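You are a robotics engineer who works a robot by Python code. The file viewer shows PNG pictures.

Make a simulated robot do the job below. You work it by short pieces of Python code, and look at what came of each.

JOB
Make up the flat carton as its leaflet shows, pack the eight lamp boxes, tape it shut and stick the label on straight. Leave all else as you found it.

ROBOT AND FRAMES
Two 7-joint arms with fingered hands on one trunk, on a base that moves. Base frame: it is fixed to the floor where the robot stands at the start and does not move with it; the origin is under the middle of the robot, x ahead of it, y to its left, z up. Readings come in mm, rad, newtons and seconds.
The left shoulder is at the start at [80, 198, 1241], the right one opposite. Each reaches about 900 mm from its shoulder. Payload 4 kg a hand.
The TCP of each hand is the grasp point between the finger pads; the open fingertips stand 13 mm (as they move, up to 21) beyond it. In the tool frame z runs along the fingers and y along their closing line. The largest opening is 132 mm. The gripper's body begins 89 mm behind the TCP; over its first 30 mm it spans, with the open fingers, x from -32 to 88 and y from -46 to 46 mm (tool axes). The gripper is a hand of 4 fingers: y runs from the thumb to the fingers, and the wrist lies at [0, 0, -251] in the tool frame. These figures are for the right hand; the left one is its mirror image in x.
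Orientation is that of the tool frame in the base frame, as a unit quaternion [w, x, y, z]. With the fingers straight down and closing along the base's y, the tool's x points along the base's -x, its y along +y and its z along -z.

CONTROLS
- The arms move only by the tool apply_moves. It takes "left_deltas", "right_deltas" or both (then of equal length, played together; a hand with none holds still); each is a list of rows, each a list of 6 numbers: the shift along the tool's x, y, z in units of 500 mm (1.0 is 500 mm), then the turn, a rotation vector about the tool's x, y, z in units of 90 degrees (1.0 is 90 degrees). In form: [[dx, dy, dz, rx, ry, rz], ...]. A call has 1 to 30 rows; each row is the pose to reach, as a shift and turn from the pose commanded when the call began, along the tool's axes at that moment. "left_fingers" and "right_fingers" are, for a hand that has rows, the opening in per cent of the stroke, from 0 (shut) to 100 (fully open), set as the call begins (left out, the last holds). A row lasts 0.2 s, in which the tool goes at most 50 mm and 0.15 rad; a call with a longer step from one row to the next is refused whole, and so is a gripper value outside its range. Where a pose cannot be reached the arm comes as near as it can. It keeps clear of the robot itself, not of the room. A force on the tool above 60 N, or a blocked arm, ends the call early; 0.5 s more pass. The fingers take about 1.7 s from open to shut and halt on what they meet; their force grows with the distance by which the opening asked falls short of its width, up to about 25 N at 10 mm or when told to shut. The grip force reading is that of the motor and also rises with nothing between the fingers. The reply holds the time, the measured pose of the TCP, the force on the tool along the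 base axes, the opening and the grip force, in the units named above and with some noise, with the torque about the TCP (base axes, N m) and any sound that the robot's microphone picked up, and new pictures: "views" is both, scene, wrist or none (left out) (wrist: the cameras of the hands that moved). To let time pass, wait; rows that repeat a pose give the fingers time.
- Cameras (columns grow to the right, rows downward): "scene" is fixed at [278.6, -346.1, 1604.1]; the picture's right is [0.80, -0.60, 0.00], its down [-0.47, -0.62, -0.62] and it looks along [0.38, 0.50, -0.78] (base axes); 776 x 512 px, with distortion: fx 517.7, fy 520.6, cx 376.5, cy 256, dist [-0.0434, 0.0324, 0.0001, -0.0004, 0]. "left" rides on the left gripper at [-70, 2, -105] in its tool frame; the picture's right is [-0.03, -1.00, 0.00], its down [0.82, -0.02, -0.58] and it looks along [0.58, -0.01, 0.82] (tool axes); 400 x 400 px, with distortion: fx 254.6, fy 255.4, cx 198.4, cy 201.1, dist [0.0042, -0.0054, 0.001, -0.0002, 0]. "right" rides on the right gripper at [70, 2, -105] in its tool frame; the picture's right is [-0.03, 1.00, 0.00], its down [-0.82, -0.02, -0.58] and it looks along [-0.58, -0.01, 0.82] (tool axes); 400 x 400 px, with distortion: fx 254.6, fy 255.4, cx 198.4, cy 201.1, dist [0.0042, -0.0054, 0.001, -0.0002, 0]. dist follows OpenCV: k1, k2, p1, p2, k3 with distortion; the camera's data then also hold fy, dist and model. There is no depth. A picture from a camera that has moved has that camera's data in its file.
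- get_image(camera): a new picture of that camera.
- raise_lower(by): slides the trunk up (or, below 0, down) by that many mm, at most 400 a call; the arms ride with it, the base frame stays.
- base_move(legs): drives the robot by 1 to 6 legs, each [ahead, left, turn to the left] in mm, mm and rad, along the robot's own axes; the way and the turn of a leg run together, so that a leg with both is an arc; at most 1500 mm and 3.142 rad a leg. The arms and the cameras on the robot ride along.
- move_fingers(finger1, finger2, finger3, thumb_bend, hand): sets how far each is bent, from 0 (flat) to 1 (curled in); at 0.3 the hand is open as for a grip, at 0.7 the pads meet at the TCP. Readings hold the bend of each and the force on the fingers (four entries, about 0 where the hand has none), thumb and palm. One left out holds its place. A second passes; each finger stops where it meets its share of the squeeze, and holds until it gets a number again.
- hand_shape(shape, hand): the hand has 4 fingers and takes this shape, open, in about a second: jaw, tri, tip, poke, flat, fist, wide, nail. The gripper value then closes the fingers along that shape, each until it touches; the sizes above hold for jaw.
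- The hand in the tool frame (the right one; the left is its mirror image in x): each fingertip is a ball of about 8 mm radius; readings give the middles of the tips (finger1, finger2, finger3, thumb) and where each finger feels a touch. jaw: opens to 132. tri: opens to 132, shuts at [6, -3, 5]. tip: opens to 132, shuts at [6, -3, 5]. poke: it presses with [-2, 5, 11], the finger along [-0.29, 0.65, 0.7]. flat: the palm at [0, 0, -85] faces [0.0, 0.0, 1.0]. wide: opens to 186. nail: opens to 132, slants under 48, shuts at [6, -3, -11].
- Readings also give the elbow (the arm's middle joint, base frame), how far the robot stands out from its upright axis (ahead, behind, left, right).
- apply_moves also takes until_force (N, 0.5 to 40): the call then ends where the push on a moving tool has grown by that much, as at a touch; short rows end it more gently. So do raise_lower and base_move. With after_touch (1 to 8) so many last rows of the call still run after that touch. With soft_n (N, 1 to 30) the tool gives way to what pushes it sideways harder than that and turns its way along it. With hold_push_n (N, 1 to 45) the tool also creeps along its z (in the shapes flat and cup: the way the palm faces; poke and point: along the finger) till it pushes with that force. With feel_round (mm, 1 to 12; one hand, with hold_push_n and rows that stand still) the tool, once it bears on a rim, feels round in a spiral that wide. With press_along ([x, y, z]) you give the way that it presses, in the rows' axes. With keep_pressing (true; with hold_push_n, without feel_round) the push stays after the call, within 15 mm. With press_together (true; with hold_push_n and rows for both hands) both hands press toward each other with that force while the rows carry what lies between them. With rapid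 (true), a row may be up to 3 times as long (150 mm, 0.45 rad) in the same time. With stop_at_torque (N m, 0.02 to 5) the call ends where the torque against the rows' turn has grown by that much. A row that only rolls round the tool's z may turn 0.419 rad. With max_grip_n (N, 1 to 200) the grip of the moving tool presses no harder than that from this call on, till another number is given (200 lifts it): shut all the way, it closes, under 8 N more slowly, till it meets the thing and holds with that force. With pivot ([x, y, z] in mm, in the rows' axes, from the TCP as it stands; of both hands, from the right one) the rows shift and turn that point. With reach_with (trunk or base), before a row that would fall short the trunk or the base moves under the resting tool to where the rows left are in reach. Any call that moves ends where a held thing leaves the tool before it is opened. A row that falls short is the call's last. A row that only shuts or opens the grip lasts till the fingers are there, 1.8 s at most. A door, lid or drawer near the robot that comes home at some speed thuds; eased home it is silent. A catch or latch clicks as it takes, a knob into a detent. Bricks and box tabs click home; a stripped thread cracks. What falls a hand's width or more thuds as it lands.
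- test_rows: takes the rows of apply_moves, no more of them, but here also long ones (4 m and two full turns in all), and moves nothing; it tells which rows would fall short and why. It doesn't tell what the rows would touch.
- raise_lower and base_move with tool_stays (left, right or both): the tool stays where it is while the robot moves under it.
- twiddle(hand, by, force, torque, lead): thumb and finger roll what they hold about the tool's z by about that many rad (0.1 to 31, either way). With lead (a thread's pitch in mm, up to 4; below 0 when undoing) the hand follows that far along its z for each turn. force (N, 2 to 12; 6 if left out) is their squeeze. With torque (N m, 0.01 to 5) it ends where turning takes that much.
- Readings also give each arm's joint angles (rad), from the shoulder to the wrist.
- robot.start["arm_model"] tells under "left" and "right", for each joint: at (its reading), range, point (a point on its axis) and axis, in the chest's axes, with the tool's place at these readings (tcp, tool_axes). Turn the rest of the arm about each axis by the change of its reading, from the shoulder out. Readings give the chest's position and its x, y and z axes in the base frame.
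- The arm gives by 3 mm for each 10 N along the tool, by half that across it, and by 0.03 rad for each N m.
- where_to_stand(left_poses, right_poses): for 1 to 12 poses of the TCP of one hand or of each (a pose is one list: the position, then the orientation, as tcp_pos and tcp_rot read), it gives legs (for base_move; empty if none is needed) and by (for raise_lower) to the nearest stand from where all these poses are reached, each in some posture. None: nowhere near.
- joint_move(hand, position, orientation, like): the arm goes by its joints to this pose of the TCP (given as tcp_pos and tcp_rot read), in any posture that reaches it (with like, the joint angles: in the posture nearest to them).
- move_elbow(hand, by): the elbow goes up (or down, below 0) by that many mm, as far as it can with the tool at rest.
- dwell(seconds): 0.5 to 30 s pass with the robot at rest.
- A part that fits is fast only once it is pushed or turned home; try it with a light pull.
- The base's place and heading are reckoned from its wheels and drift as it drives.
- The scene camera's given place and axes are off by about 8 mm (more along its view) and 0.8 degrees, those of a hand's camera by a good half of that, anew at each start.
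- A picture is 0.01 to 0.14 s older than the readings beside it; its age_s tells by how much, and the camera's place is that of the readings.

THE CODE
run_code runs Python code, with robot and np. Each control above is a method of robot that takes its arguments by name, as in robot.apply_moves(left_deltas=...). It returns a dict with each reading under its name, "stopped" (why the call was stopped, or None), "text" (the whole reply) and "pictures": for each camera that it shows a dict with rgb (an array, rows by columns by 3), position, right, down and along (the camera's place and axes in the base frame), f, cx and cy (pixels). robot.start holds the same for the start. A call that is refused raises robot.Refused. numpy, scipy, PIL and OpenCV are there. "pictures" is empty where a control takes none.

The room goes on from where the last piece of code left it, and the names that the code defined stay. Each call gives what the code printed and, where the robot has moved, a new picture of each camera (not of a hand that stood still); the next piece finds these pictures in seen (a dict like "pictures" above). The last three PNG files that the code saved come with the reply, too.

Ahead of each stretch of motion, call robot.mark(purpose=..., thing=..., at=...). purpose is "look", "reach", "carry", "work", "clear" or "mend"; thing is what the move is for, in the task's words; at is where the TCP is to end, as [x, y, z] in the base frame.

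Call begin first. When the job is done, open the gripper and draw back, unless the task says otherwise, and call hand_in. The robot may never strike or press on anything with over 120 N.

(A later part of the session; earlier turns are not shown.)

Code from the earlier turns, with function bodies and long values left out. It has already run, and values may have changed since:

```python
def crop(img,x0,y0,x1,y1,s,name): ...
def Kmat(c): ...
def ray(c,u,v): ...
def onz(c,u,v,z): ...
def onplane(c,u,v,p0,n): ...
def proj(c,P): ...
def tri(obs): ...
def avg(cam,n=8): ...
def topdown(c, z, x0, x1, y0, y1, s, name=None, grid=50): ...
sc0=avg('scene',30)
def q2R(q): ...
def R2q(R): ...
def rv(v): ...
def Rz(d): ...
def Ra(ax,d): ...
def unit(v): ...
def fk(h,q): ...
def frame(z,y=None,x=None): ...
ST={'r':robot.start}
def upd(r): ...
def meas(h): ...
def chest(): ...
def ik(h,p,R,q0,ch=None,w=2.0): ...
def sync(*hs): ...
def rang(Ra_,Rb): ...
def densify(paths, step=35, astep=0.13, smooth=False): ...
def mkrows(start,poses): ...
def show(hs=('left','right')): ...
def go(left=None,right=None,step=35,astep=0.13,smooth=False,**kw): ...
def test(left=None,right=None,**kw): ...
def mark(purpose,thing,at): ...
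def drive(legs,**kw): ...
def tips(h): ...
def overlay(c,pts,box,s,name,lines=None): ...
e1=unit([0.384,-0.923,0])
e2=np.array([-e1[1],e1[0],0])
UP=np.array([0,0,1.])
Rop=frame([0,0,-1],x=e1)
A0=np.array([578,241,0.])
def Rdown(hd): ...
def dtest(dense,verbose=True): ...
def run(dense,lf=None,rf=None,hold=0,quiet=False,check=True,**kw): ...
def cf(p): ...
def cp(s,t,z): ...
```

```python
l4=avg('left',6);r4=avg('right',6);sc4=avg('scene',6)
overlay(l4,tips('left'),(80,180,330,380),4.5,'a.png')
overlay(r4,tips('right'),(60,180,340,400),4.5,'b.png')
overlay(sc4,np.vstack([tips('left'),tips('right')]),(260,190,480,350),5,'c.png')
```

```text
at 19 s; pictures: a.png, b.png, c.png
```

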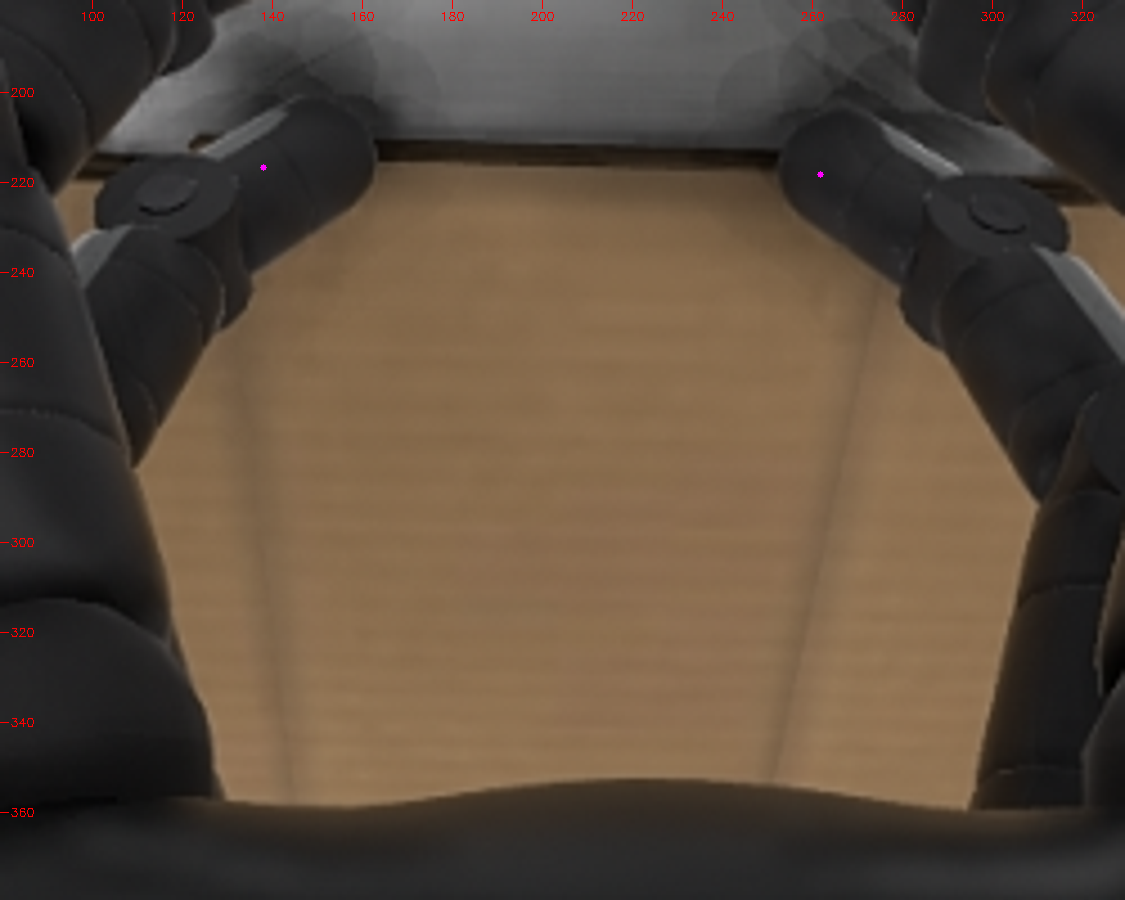

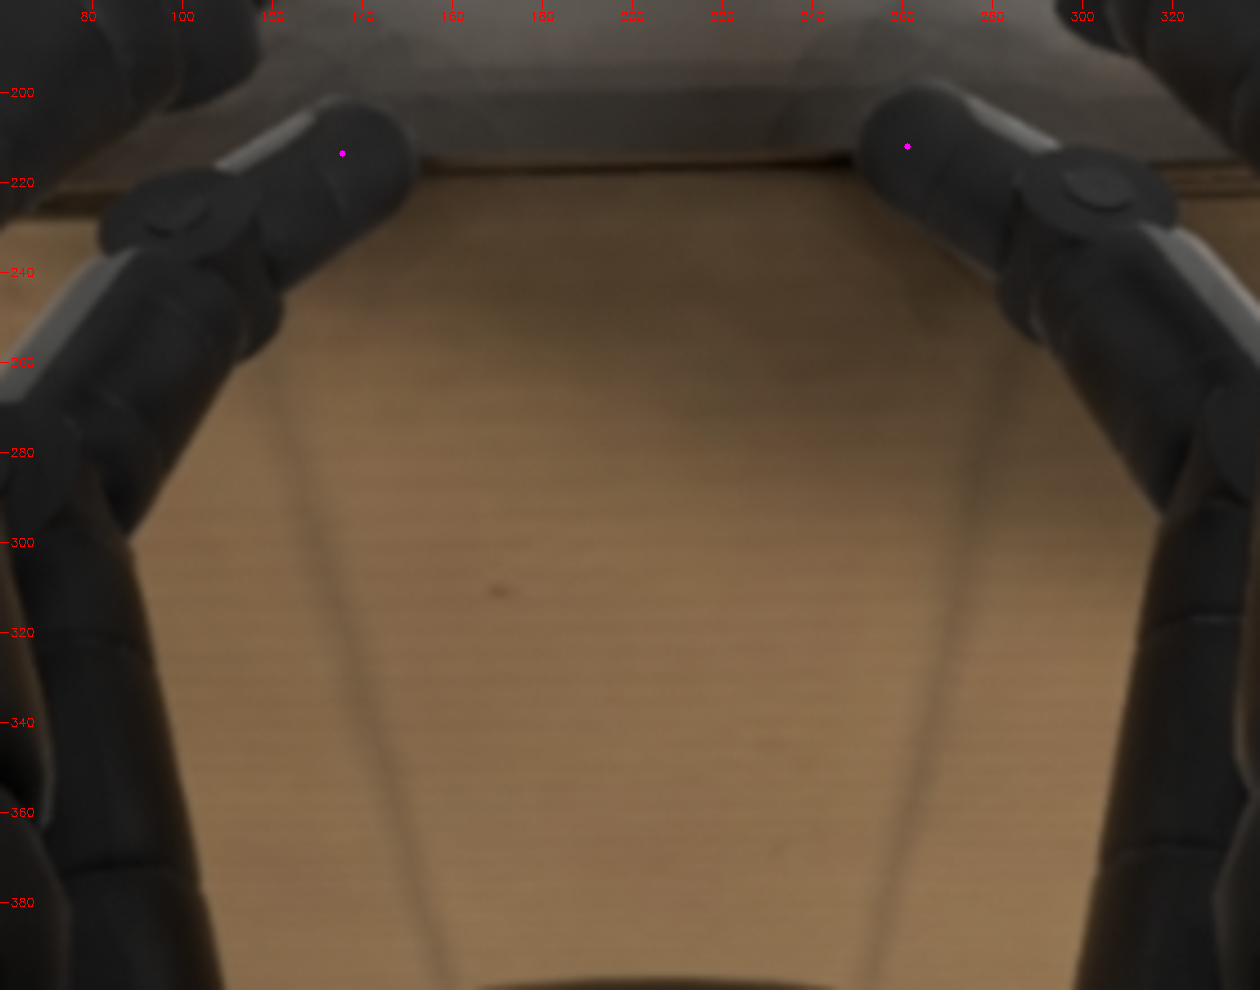

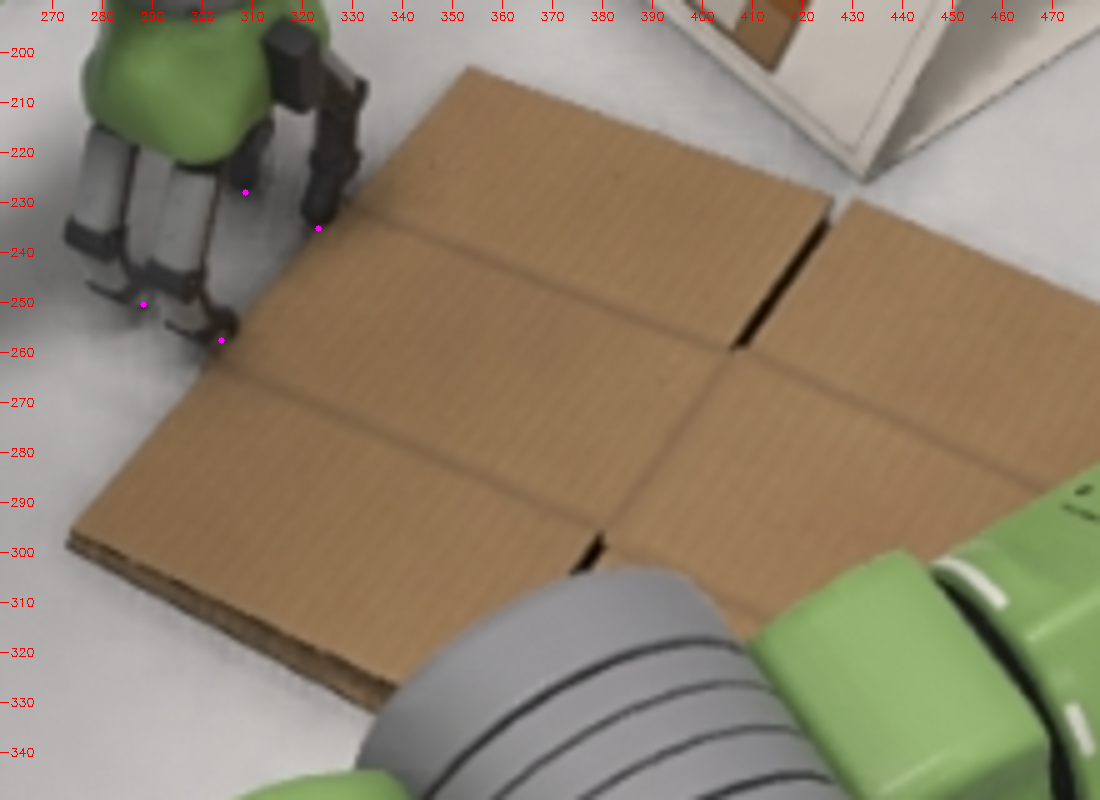

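```python
mark('work','flat carton: open it to a tube',cp(398,0,948))
Lw=[(cp(-25,1,815),Rop)]*4
Rw=[(cp(443,0,850),Rop),(cp(440,0,878),Rop),(cp(424,0,914),Rop),(cp(398,0,946),Rop)]
r=go(Lw,Rw,step=8,smooth=True,hold=3)
print(cf(meas('left')[0]),cf(meas('right')[0]))
```

```text
left p [569.4 267.1 816.4] err [0.1 2.6 1.4] z [   0.   -0. -100.] x [ 38. -92.   0.] F [-3.2, 7.3, 4.2] M [0.02, -0.09, 0.02] open 51.8 ff [0.0, 3.7, 4.8, 0.1, 0.0, 0.0] q [-0.13, -0.25, 0.98, 1.24, 1.05, -2.59, -1.65]
right p [ 732.6 -129.4  949. ] err [ 1.7 -2.9  3. ] z [   0.    0. -100.] x [ 38. -92.  -0.] F [0.7, -4.4, 1.8] M [-0.05, 0.12, 0.11] open 52.8 ff [0.0, 4.9, 1.1, 0.0, 0.0, 0.0] q [0.12, 0.34, 1.29, 0.28, 2.19, 2.46, -1.39]
t 22.7 stopped None
[-27.4   2.1 816.4] [401.4   0.5 949. ]
at 23 s; pictures: scene, right, left
```

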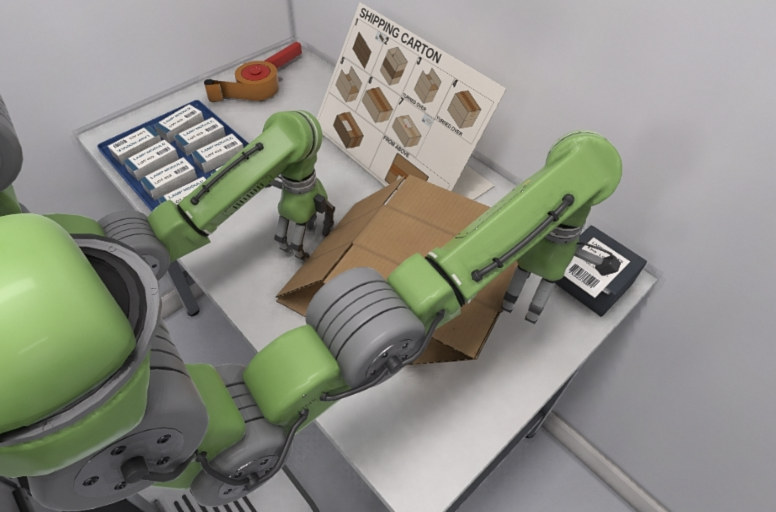

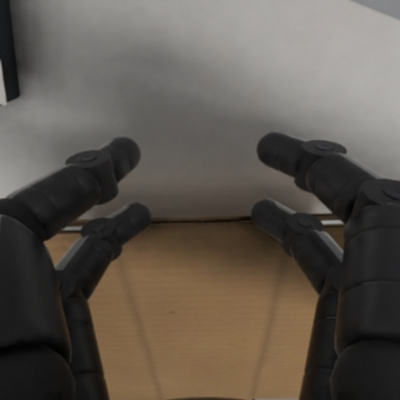

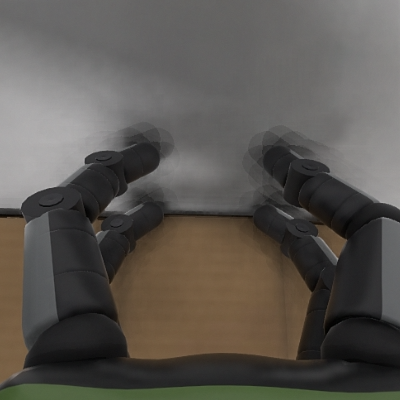

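```python
def tiltL(a): return Ra(e2,0)@frame(-UP*np.cos(np.radians(a))+e1*np.sin(np.radians(a)),y=-e2)
def poseL(th,a,lam=None):
    t=np.radians(th);R=tiltL(a)
    zc=810.3+36*np.sin(np.radians(a))
    if lam is None: lam=(zc-804-11*np.cos(t))/np.sin(t)
    s=-1.4-11*np.sin(t)+lam*np.cos(t)+1.5;z=804+11*np.cos(t)+lam*np.sin(t)
    return (cp(s,1,z)-R@np.array([18,0,5.]),R)
def poseR(th,lam,n,a=0):
    t=np.radians(th);R=tiltL(-a)
    s=265.6+lam*np.cos(t)+n*np.sin(t)-2.5;z=804+lam*np.sin(t)-n*np.cos(t)-1
    return (cp(s,0,z)-R@np.array([-18,0,5.]),R)
Lw=[poseL(65,2),poseL(80,8),poseL(92,16),poseL(105,27)]
Rw=[poseR(65,180,5),poseR(80,172,10),poseR(92,162,11),poseR(105,160,11)]
print([cf(p) for p,_ in Lw],[cf(p) for p,_ in Rw])
mark('work','carton: square the tube',Rw[-1][0])
r=go(Lw,Rw,step=12,smooth=True,hold=3)
print(ST['r']['right_elbow'])
```

```text
[array([-26.7,   1. , 815.9]), array([-27.6,   1. , 817.8]), array([-30.2,   1. , 820.1]), array([-35.7,   1. , 822.9])] [array([361.7,  -0. , 969. ]), array([320.8,  -0. , 975.7]), array([286.4,  -0. , 970.3]), array([250.3,  -0. , 965.4])]
left p [565.6 274.3 822.9] err [ 0.4 -0.  -0. ] z [ 18. -42. -89.] x [ 34. -82.  46.] F [-0.5, -0.7, 3.0] M [0.01, 0.13, 0.03] open 52.7 ff [3.5, 0.5, 0.4, 0.0, 0.1, 0.1] q [0.19, -0.36, 0.92, 1.4, 1.38, -2.36, -1.97]
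right p [675.2  10.  965.4] err [1.  0.1 0. ] z [  -0.    0. -100.] x [ 38. -92.  -0.] F [0.6, -0.4, 0.2] M [-0.01, 0.01, 0.0] open 52.6 ff [0.1, 0.6, 0.4, 0.0, 0.0, 0.1] q [-0.16, 0.12, 1.52, 0.34, 2.06, 2.62, -1.23]
t 26.8 stopped None
[388.1, -63.6, 1130.0]
at 27 s; pictures: scene, right, left
```

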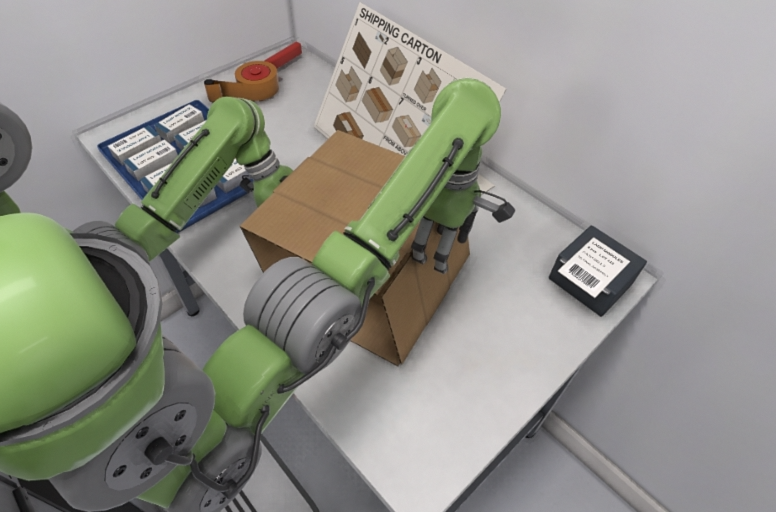

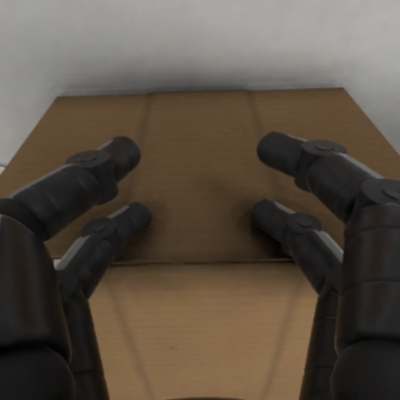

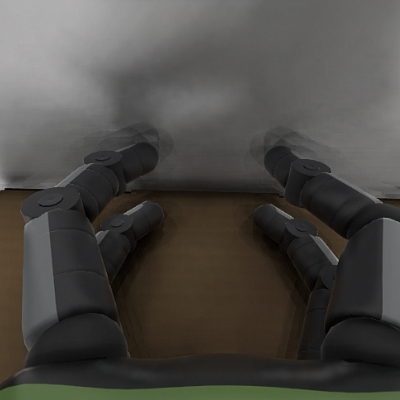

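```python
Rw=[poseR(95,161,13.5),poseR(86,161,13.5)]
mark('work','carton: let the creases spring back to square',Rw[-1][0])
r=go(None,Rw,step=12,smooth=True,hold=3)
def carton_lines(O,ex,ez,th=90,Lg=267,Wd=175,Hh=100,Fl=88,flaps=None):
    # O: hinge A mid; ex along long wall A->D; ez tube axis; ey=ez x ex
    ey=np.cross(ez,ex);t=np.radians(th);d=ex*np.cos(t)+ey*np.sin(t)
    c=[O,O+Wd*d,O+Wd*d+Lg*ex,O+Lg*ex];out=[]
    for k in(-Hh/2-Fl,-Hh/2,Hh/2,Hh/2+Fl): out.append([p+ez*k for p in c+[c[0]]])
    for p in c: out.append([p-ez*(Hh/2+Fl),p+ez*(Hh/2+Fl)])
    return out
sc5=avg('scene',4);r5=avg('right',4)
ln=carton_lines(cp(-1.4,0,804),e1,-e2,86)
overlay(sc5,None,(220,100,540,380),3.5,'a.png',ln);overlay(r5,None,(0,0,400,400),2.5,'b.png',ln)
```

```text
right p [696.  -43.3 969.1] err [ 0.5 -2.   1.4] z [   0.    1. -100.] x [ 38. -92.  -0.] F [0.5, -0.8, 0.2] M [0.02, 0.03, -0.02] open 52.8 ff [0.0, 0.4, 0.5, 0.0, 0.0, 0.0] q [-0.05, 0.18, 1.49, 0.3, 2.09, 2.6, -1.32]
t 28.7 stopped None
at 29 s; pictures: scene, right, a.png, b.png
```

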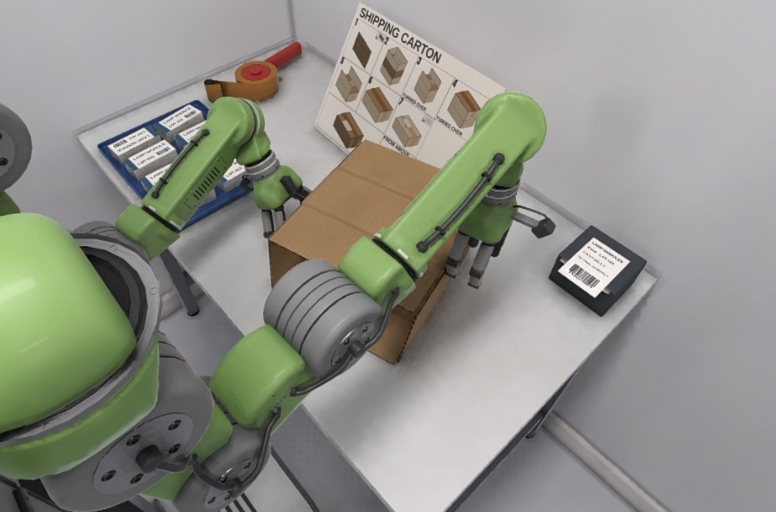

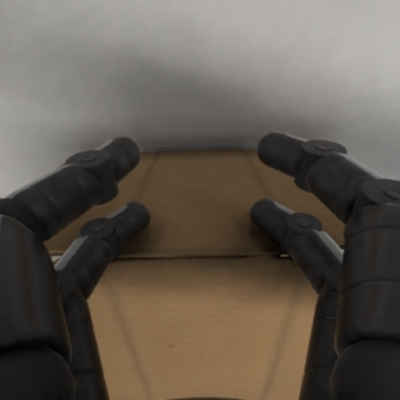

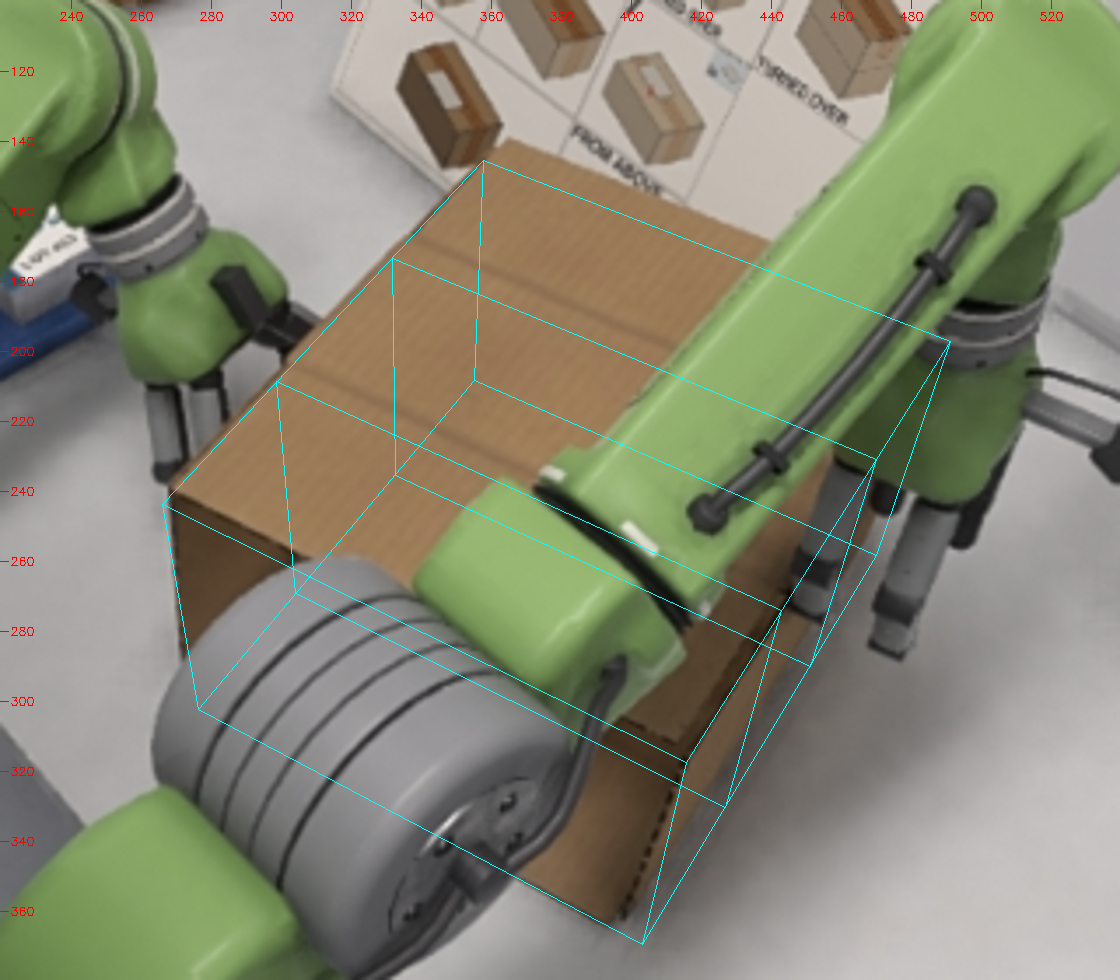

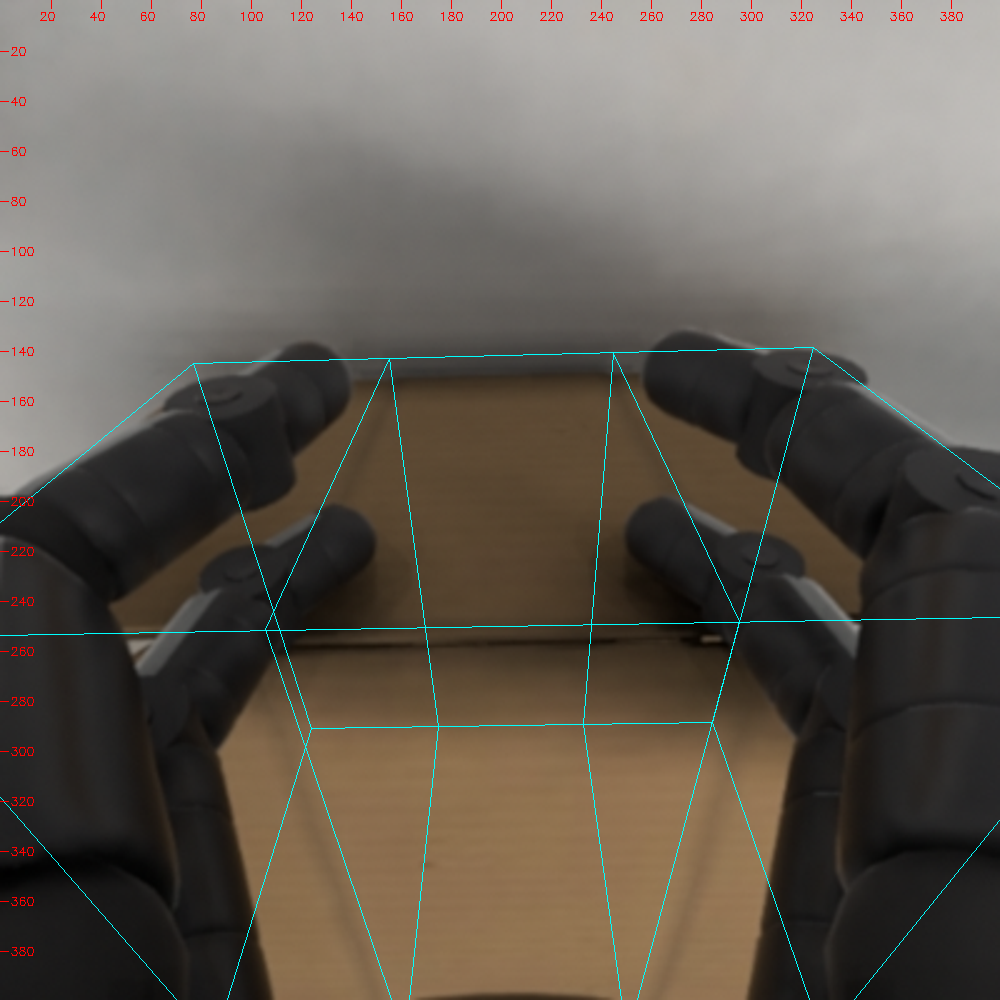

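```python
def feel(n=4,dt=0.5,hs=('left','right')):
    acc={h:[] for h in hs}
    for i in range(n):
        r=upd(robot.dwell(seconds=dt))
        for h in hs: acc[h].append(np.r_[r[h+'_contact_force'],r[h+'_finger forces'][:4]])
    for h in hs:
        m=np.mean(acc[h],0);print(h,'F',np.round(m[:3],2).tolist(),'fingers',np.round(m[3:],2).tolist(),'seq',[round(float(a[3:].sum()),1) for a in acc[h]])
    return r
r=feel(6)
print(r['text'])
```

```text
left F [-0.7, -0.13, 3.18] fingers [2.88, 0.55, 0.02, 0.03] seq [3.5, 3.2, 3.5, 3.7, 3.5, 3.5]
right F [0.33, -0.83, 0.4] fingers [0.03, 0.47, 0.37, 0.03] seq [1.0, 0.9, 0.8, 1.0, 0.8, 0.9]
time_s: 31.8
left_tcp_pos: [565.6, 274.2, 822.8]
left_tcp_rot: [0.132, 0.808, -0.54, 0.196]
left_contact_force: [-0.3, 0.4, 2.9]
left_mean force: [-0.92, 0.09, 2.93]
left_moment: [-0.04, 0.14, -0.01]
left_opening: 52.7
left_grasp_force: 0.1
left_shape: jaw
left_bend: [0.54, 0.54, 0.54, 0.54]
left_finger forces: [2.8, 0.6, 0.0, 0.1, 0.1, 0.1]
left_fingertips: [[-17.7, 34.4, 5.0], [17.9, 33.8, 4.7], [18.5, -33.9, 5.9], [-18.7, -33.5, 4.8]]
left_touch: [[-23.5, 35.9, 15.0], [23.0, 34.7, 15.6], -, -]
left_joint angles: [0.187, -0.356, 0.918, 1.396, 1.379, -2.361, -1.97]
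left_elbow: [233.1, 301.9, 964.2]
right_tcp_pos: [696.0, -43.3, 969.0]
right_tcp_rot: [-0.002, 0.831, -0.556, -0.001]
right_contact_force: [-0.1, -1.0, -0.5]
right_mean force: [0.18, -0.8, 0.77]
right_moment: [0.02, 0.01, 0.0]
right_opening: 52.9
right_grasp_force: 0.0
right_shape: jaw
right_bend: [0.54, 0.54, 0.54, 0.54]
right_finger forces: [0.0, 0.4, 0.4, 0.1, 0.1, 0.0]
right_fingertips: [[18.0, 33.3, 6.4], [-18.1, 34.4, 5.7], [-18.0, -33.9, 5.2], [18.3, -34.3, 5.3]]
right_touch: [-, [-27.0, 47.5, -12.8], [-25.4, -46.0, -13.0], -]
right_joint angles: [-0.047, 0.185, 1.487, 0.304, 2.086, 2.597, -1.319]
right_elbow: [400.5, -82.6, 1135.1]
trunk travel left (down, up): [-655.0, 185.0]
robot x, y, heading: [110.0, 83.9, 0.089]
stands out: [645.0, 275.0, 327.0, 275.0]
chest position: [114.0, 80.8, 1245.2]
chest axes: [[0.9962, 0.0868, -0.0019], [-0.0868, 0.9962, 0.0001], [0.0019, 0.0001, 1.0]]
at 32 s; pictures: scene
```

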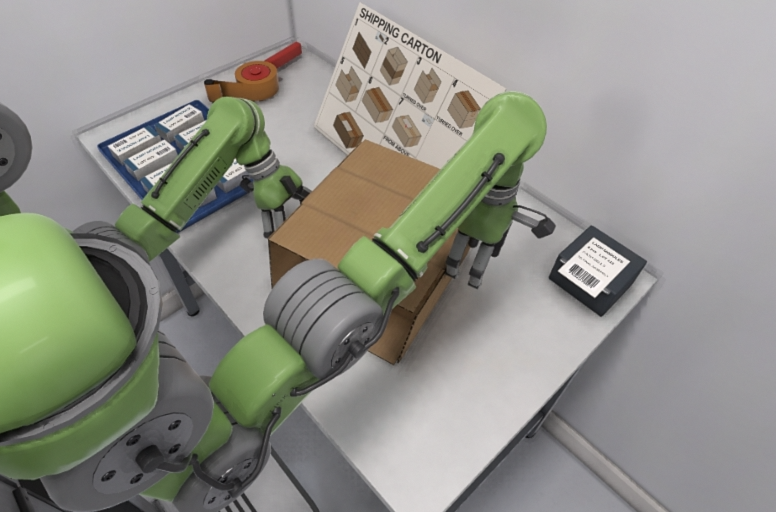

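```python
mark('work','carton: overfold the corner creases so that it stays square',poseR(135,160,11)[0])
a=poseL(105,27);a=(a[0]+UP*1.2,a[1]);b=poseL(116,36);b=(b[0]+UP*1.5,b[1])
r=go([a,b],[poseR(105,161,12),poseR(116,160,12)],step=20,smooth=True,quiet=True);feel(3)
print(ST['r']['right_touch'],cf(meas('right')[0]))
Lw=[(cp(-120,1,862),tiltL(34)),(cp(-195,1,895),tiltL(25))]
Rw=[poseR(124,158,11),poseR(135,158,11)]
r=go(Lw,Rw,step=25,smooth=True);feel(3)
print(ST['r']['right_touch'],cf(meas('right')[0]))
```

```text
left F [-0.57, 1.4, -1.23] fingers [0.07, 0.93, 0.7, 0.07] seq [1.7, 1.7, 1.9]
right F [0.6, -1.27, 1.3] fingers [0.07, 0.67, 0.77, 0.1] seq [1.5, 1.8, 1.5]
[None, [-23.1, 35.5, 15.1], [-23.3, -35.8, 15.1], None] [223.1  -0.  957.4]
left p [503.6 421.  895.1] err [-0.4 -0.4  0.1] z [ 17. -40. -90.] x [ 35. -83.  43.] F [-0.2, -0.1, 0.6] M [-0.02, 0.01, -0.01] open 52.1 ff [0.1, 0.1, 0.0, 0.1, 0.0, 0.0] q [0.61, -0.51, 1.46, 1.03, 1.8, -2.88, -1.91]
right p [648.   76.5 928.3] err [ 2.  -0.9  0.8] z [   0.    0. -100.] x [ 38. -92.  -0.] F [0.1, -0.3, 0.8] M [0.01, -0.04, -0.06] open 52.9 ff [0.0, 0.0, 0.5, 0.1, 0.1, 0.0] q [-0.31, 0.04, 1.43, 0.49, 2.12, 2.55, -1.01]
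t 37.9 stopped None
left F [-0.83, -0.43, -0.1] fingers [0.0, 0.07, 0.03, 0.0] seq [0.2, 0.0, 0.1]
right F [0.17, 0.27, 0.4] fingers [0.07, 0.43, 0.23, 0.03] seq [0.7, 0.7, 0.9]
[None, [-23.1, 35.0, 14.5], None, None] [178.7   1.4 928.4]
at 39 s; pictures: scene, right, left
```

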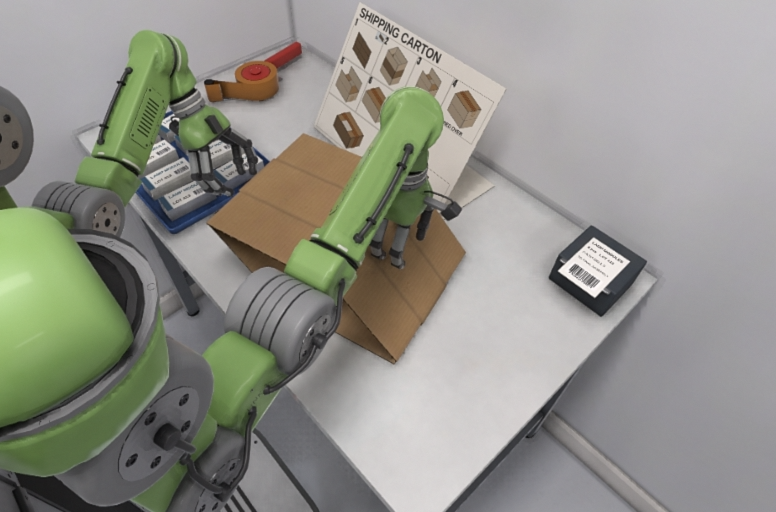

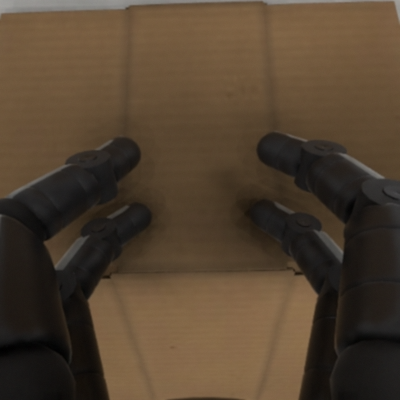

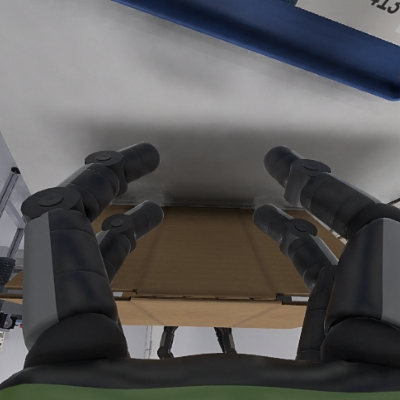

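```python
r=go(None,[poseR(144,158,11),poseR(153,158,11)],step=20,smooth=True,quiet=True);feel(2,hs=('right',))
print(ST['r']['right_touch'],cf(meas('right')[0]))
r=go(None,[poseR(140,158,12),poseR(127,158,12.5),poseR(114,158,13)],step=25,smooth=True,quiet=True);feel(3,hs=('right',))
print(ST['r']['right_touch'],cf(meas('right')[0]))
```

```text
right F [1.75, -10.45, 15.45] fingers [0.0, 12.45, 5.95, 0.05] seq [18.4, 18.5]
[None, [-22.7, 35.0, 13.8], [-22.8, -34.4, 13.8], None] [152.2  -0.1 897.5]
right F [0.2, -0.63, 0.5] fingers [0.03, 0.1, 0.13, 0.0] seq [0.2, 0.4, 0.2]
[None, [-22.7, 35.0, 13.8], [-22.8, -34.4, 13.8], None] [230.4  -0.1 958.5]
at 45 s; pictures: scene, right
```

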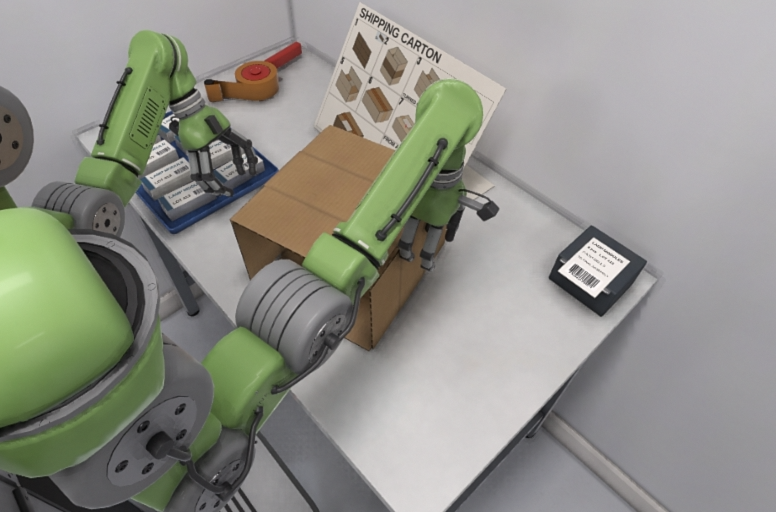

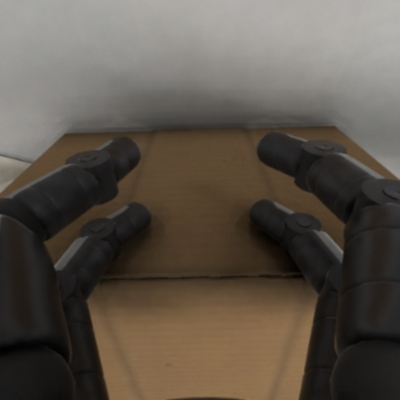

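```python
sc6=avg('scene',6);r6=avg('right',4);l6=avg('left',4)
ln=carton_lines(cp(-46,0,804),e1,-e2,97)
overlay(sc6,None,(200,100,520,380),3.5,'a.png',ln);overlay(r6,None,(0,0,400,400),2.5,'b.png',ln);overlay(l6,None,(0,0,400,400),2.5,'c.png',ln)
print(cf(onz(sc6,370.5,349,801)),cf(onz(sc5,397,363,801)))
```

```text
[ 197.5 -131.4  801. ] [ 250.2 -131.4  801. ]
at 45 s; pictures: a.png, b.png, c.png
```

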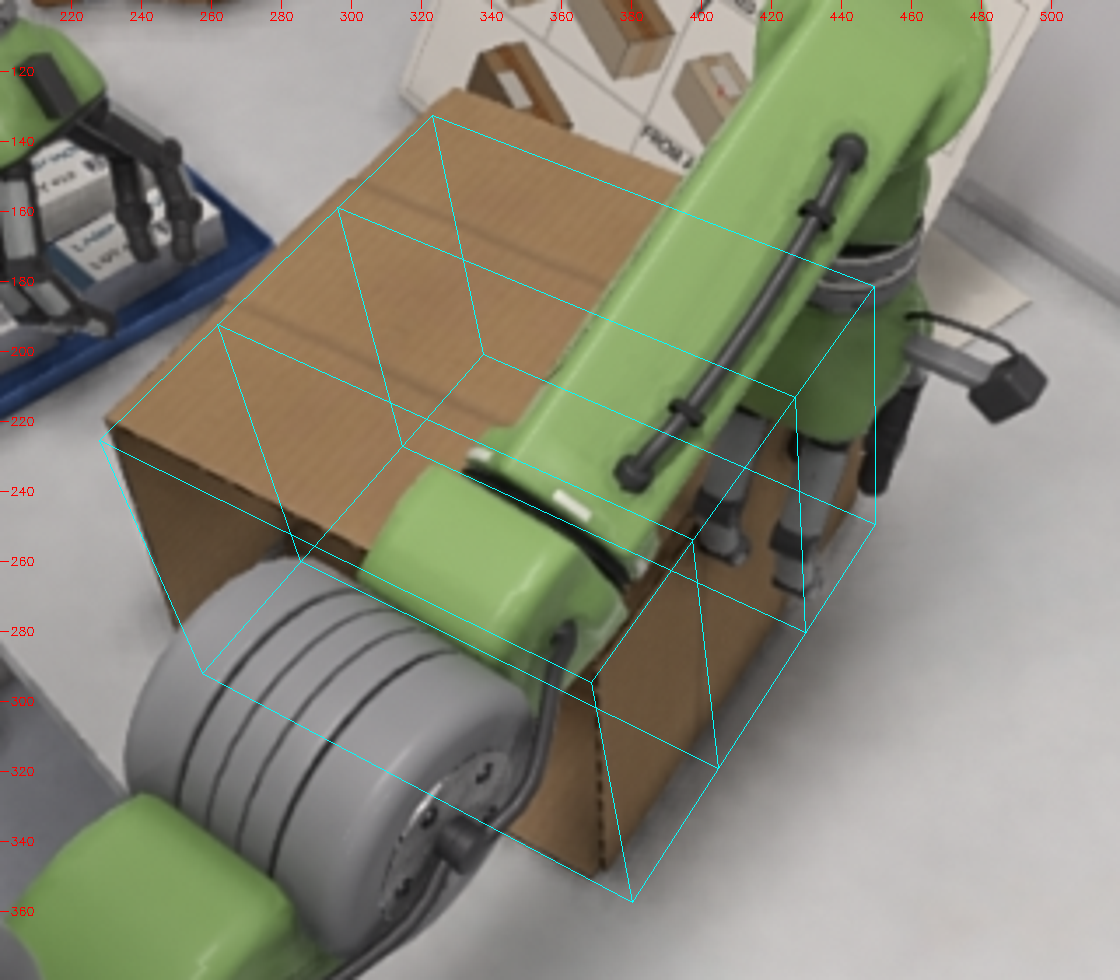

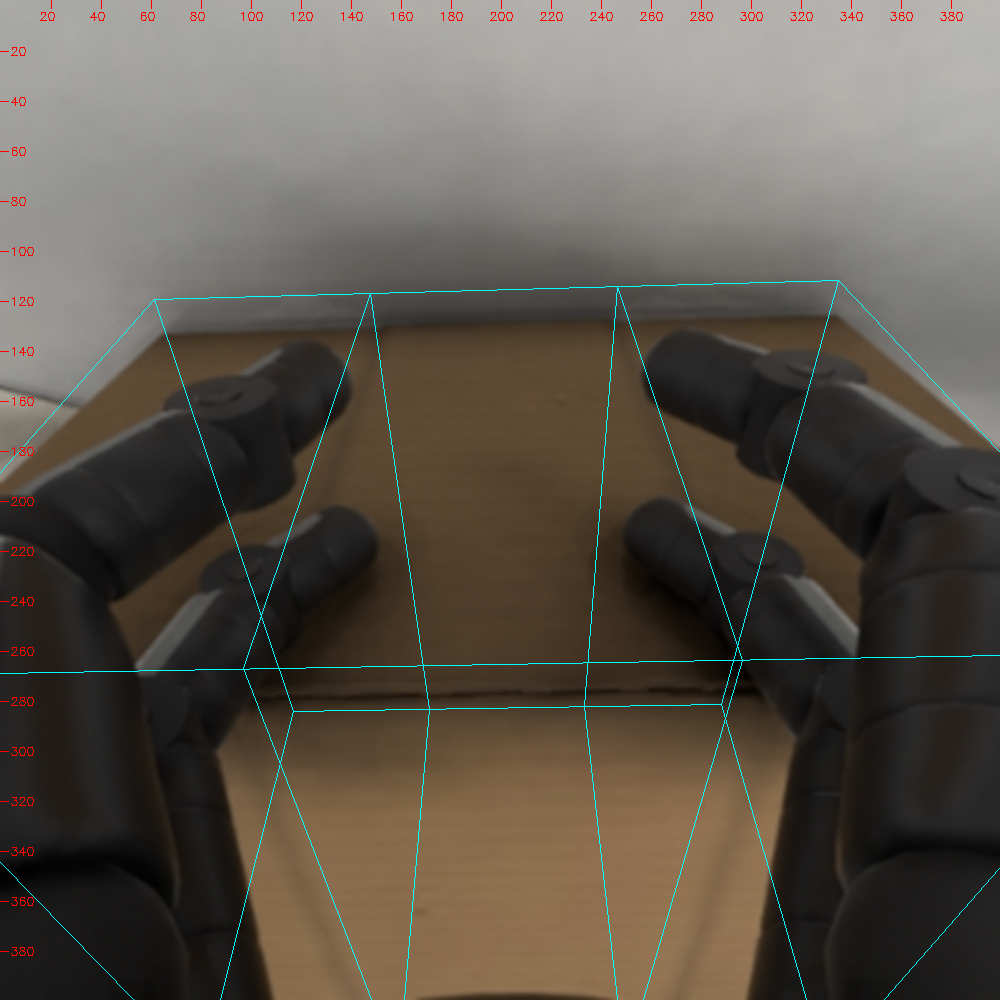

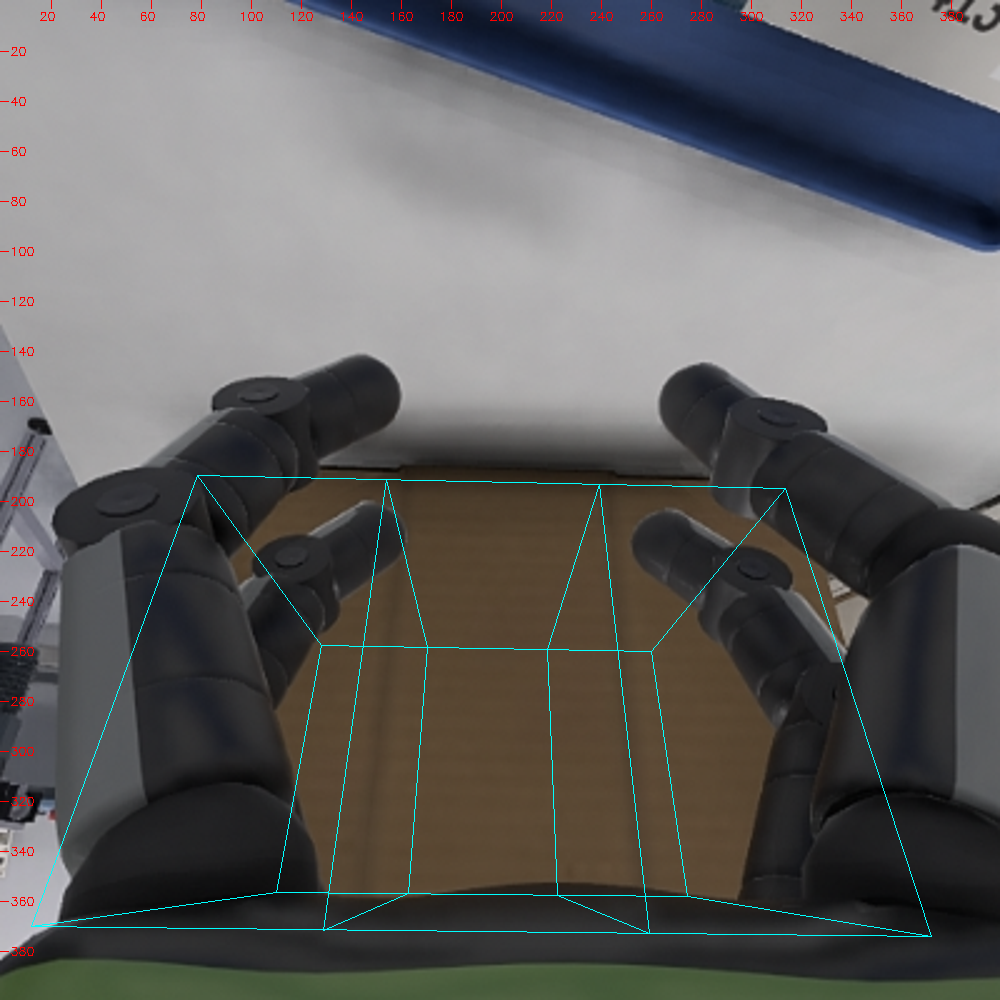

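```python
overlay(sc0,None,(0,250,260,450),4,'a.png')
print('left wall base',onz(sc0,0,421,0),onz(sc0,170,325,0),'back wall base',onz(sc0,560,440,0),onz(sc0,625,511,0))
print('table corners',[onz(sc0,u,v,801) for u,v in((75,135),(293,39),(657,279),(450,511))])
lb1=onz(sc0,314.5,127.5,801);lb2=onz(sc0,433,226,801);print('leaflet',lb1,lb2,onz(sc0,494,187,801))
d=unit(lb2-lb1);print(onplane(sc0,506,88.5,lb2,d),onplane(sc0,360,2,lb1,d))
for z in(845,852,860):print('gun',z,[onz(sc0,u,v,z) for u,v in((255.5,72.2),(208.5,81.3),(219.3,83.7),(297.5,42.3))])
print(onz(sc0,214,100.5,803),onz(sc0,222.3,99.3,803),onz(sc0,255,100,803))
Rg=Rdown(8)
w=robot.where_to_stand(right_poses=[[845,830,830]+R2q(Rg)]);print(w['text'])
w=robot.where_to_stand(left_poses=[[845,830,830]+R2q(Rdown(188))]);print(w['text'])
```

```text
left wall base [-316.3  865.8    0. ] [264.6 872.8   0. ] back wall base [1067.6 -249.3    0. ] [1059.3 -499.5    0. ]
table corners [array([298.6, 919.8, 801. ]), array([964.7, 981.8, 801. ]), array([1064.9, -206.2,  801. ]), array([ 468.6, -269.6,  801. ])]
leaflet [786.4 583.4 801. ] [806.7 159.1 801. ] [991.8 165.1 801. ]
[ 959.3  166.4 1063.6] [ 939.   590.7 1065.8]
gun 845 [array([760.4, 823.6, 845. ]), array([642.9, 860.8, 845. ]), array([660.4, 833.6, 845. ]), array([927.9, 885.8, 845. ])]
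gun 852 [array([755.9, 812.8, 852. ]), array([639.6, 849.6, 852. ]), array([656.9, 822.7, 852. ]), array([921.9, 874.5, 852. ])]
gun 860 [array([750.8, 800.5, 860. ]), array([635.7, 836.9, 860. ]), array([652.9, 810.3, 860. ]), array([915.1, 861.5, 860. ])]
[636.  836.9 803. ] [655.8 828.4 803. ] [722.9 773.  803. ]
legs: [[150.0, 450.0, 0.0], [0.0, 0.0, 1.047]]
by: -100.0
legs: [[300.0, 225.0, 0.0]]
by: 0.0
at 45 s; pictures: scene, a.png
```

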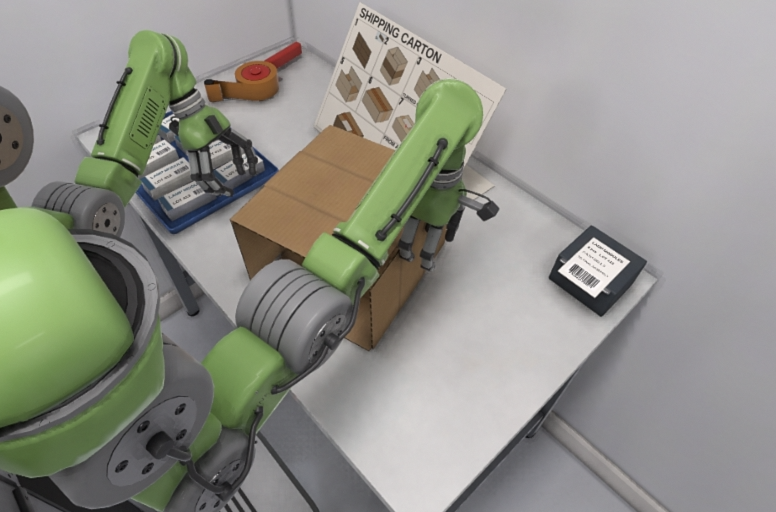

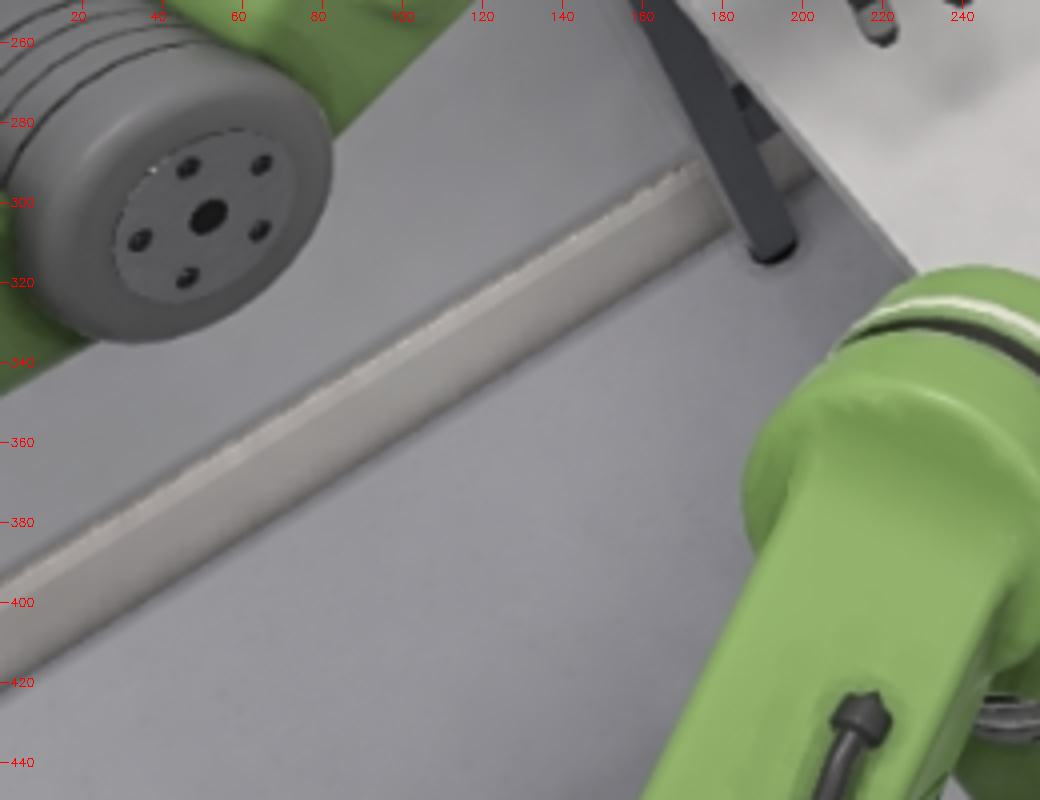

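```python
overlay(l6,None,(110,160,310,260),6,'a.png');overlay(r6,None,(50,105,350,295),4,'b.png')
for z in(801,804):
    print(z,'A',[cf(onz(l6,u,v,z)) for u,v in((160.5,185.5),(245.5,188))],'D',[cf(onz(r6,u,v,z)) for u,v in((153,129.8),(247,127.3),(66,133),(335,126))])
print(cf(tips('right')[1]),cf(tips('right')[2]))
for z in (978,981,984,987):print(z,[cf(onz(r6,u,v,z)) for u,v in((120,277),(280,275))])
```

```text
801 A [array([-54. , -42.1, 801. ]), array([-52.9,  56.2, 801. ])] D [array([206.5,  46.9, 801. ]), array([206.5, -52. , 801. ]), array([205.6, 139.7, 801. ]), array([ 205.4, -143.6,  801. ])]
804 A [array([-58.7, -41.4, 804. ]), array([-57.6,  55.1, 804. ])] D [array([207.6,  46.3, 804. ]), array([207.6, -51.4, 804. ]), array([206.6, 138. , 804. ]), array([ 206.5, -142. ,  804. ])]
[212.3 -34.4 954.1] [212.4  33.8 953.2]
978 [array([192. ,  39.9, 978. ]), array([191.5, -43. , 978. ])]
981 [array([195.8,  38.3, 981. ]), array([195.3, -41.6, 981. ])]
984 [array([199.6,  36.8, 984. ]), array([199.1, -40.2, 984. ])]
987 [array([203.4,  35.2, 987. ]), array([202.9, -38.8, 987. ])]
at 45 s; pictures: a.png, b.png
```

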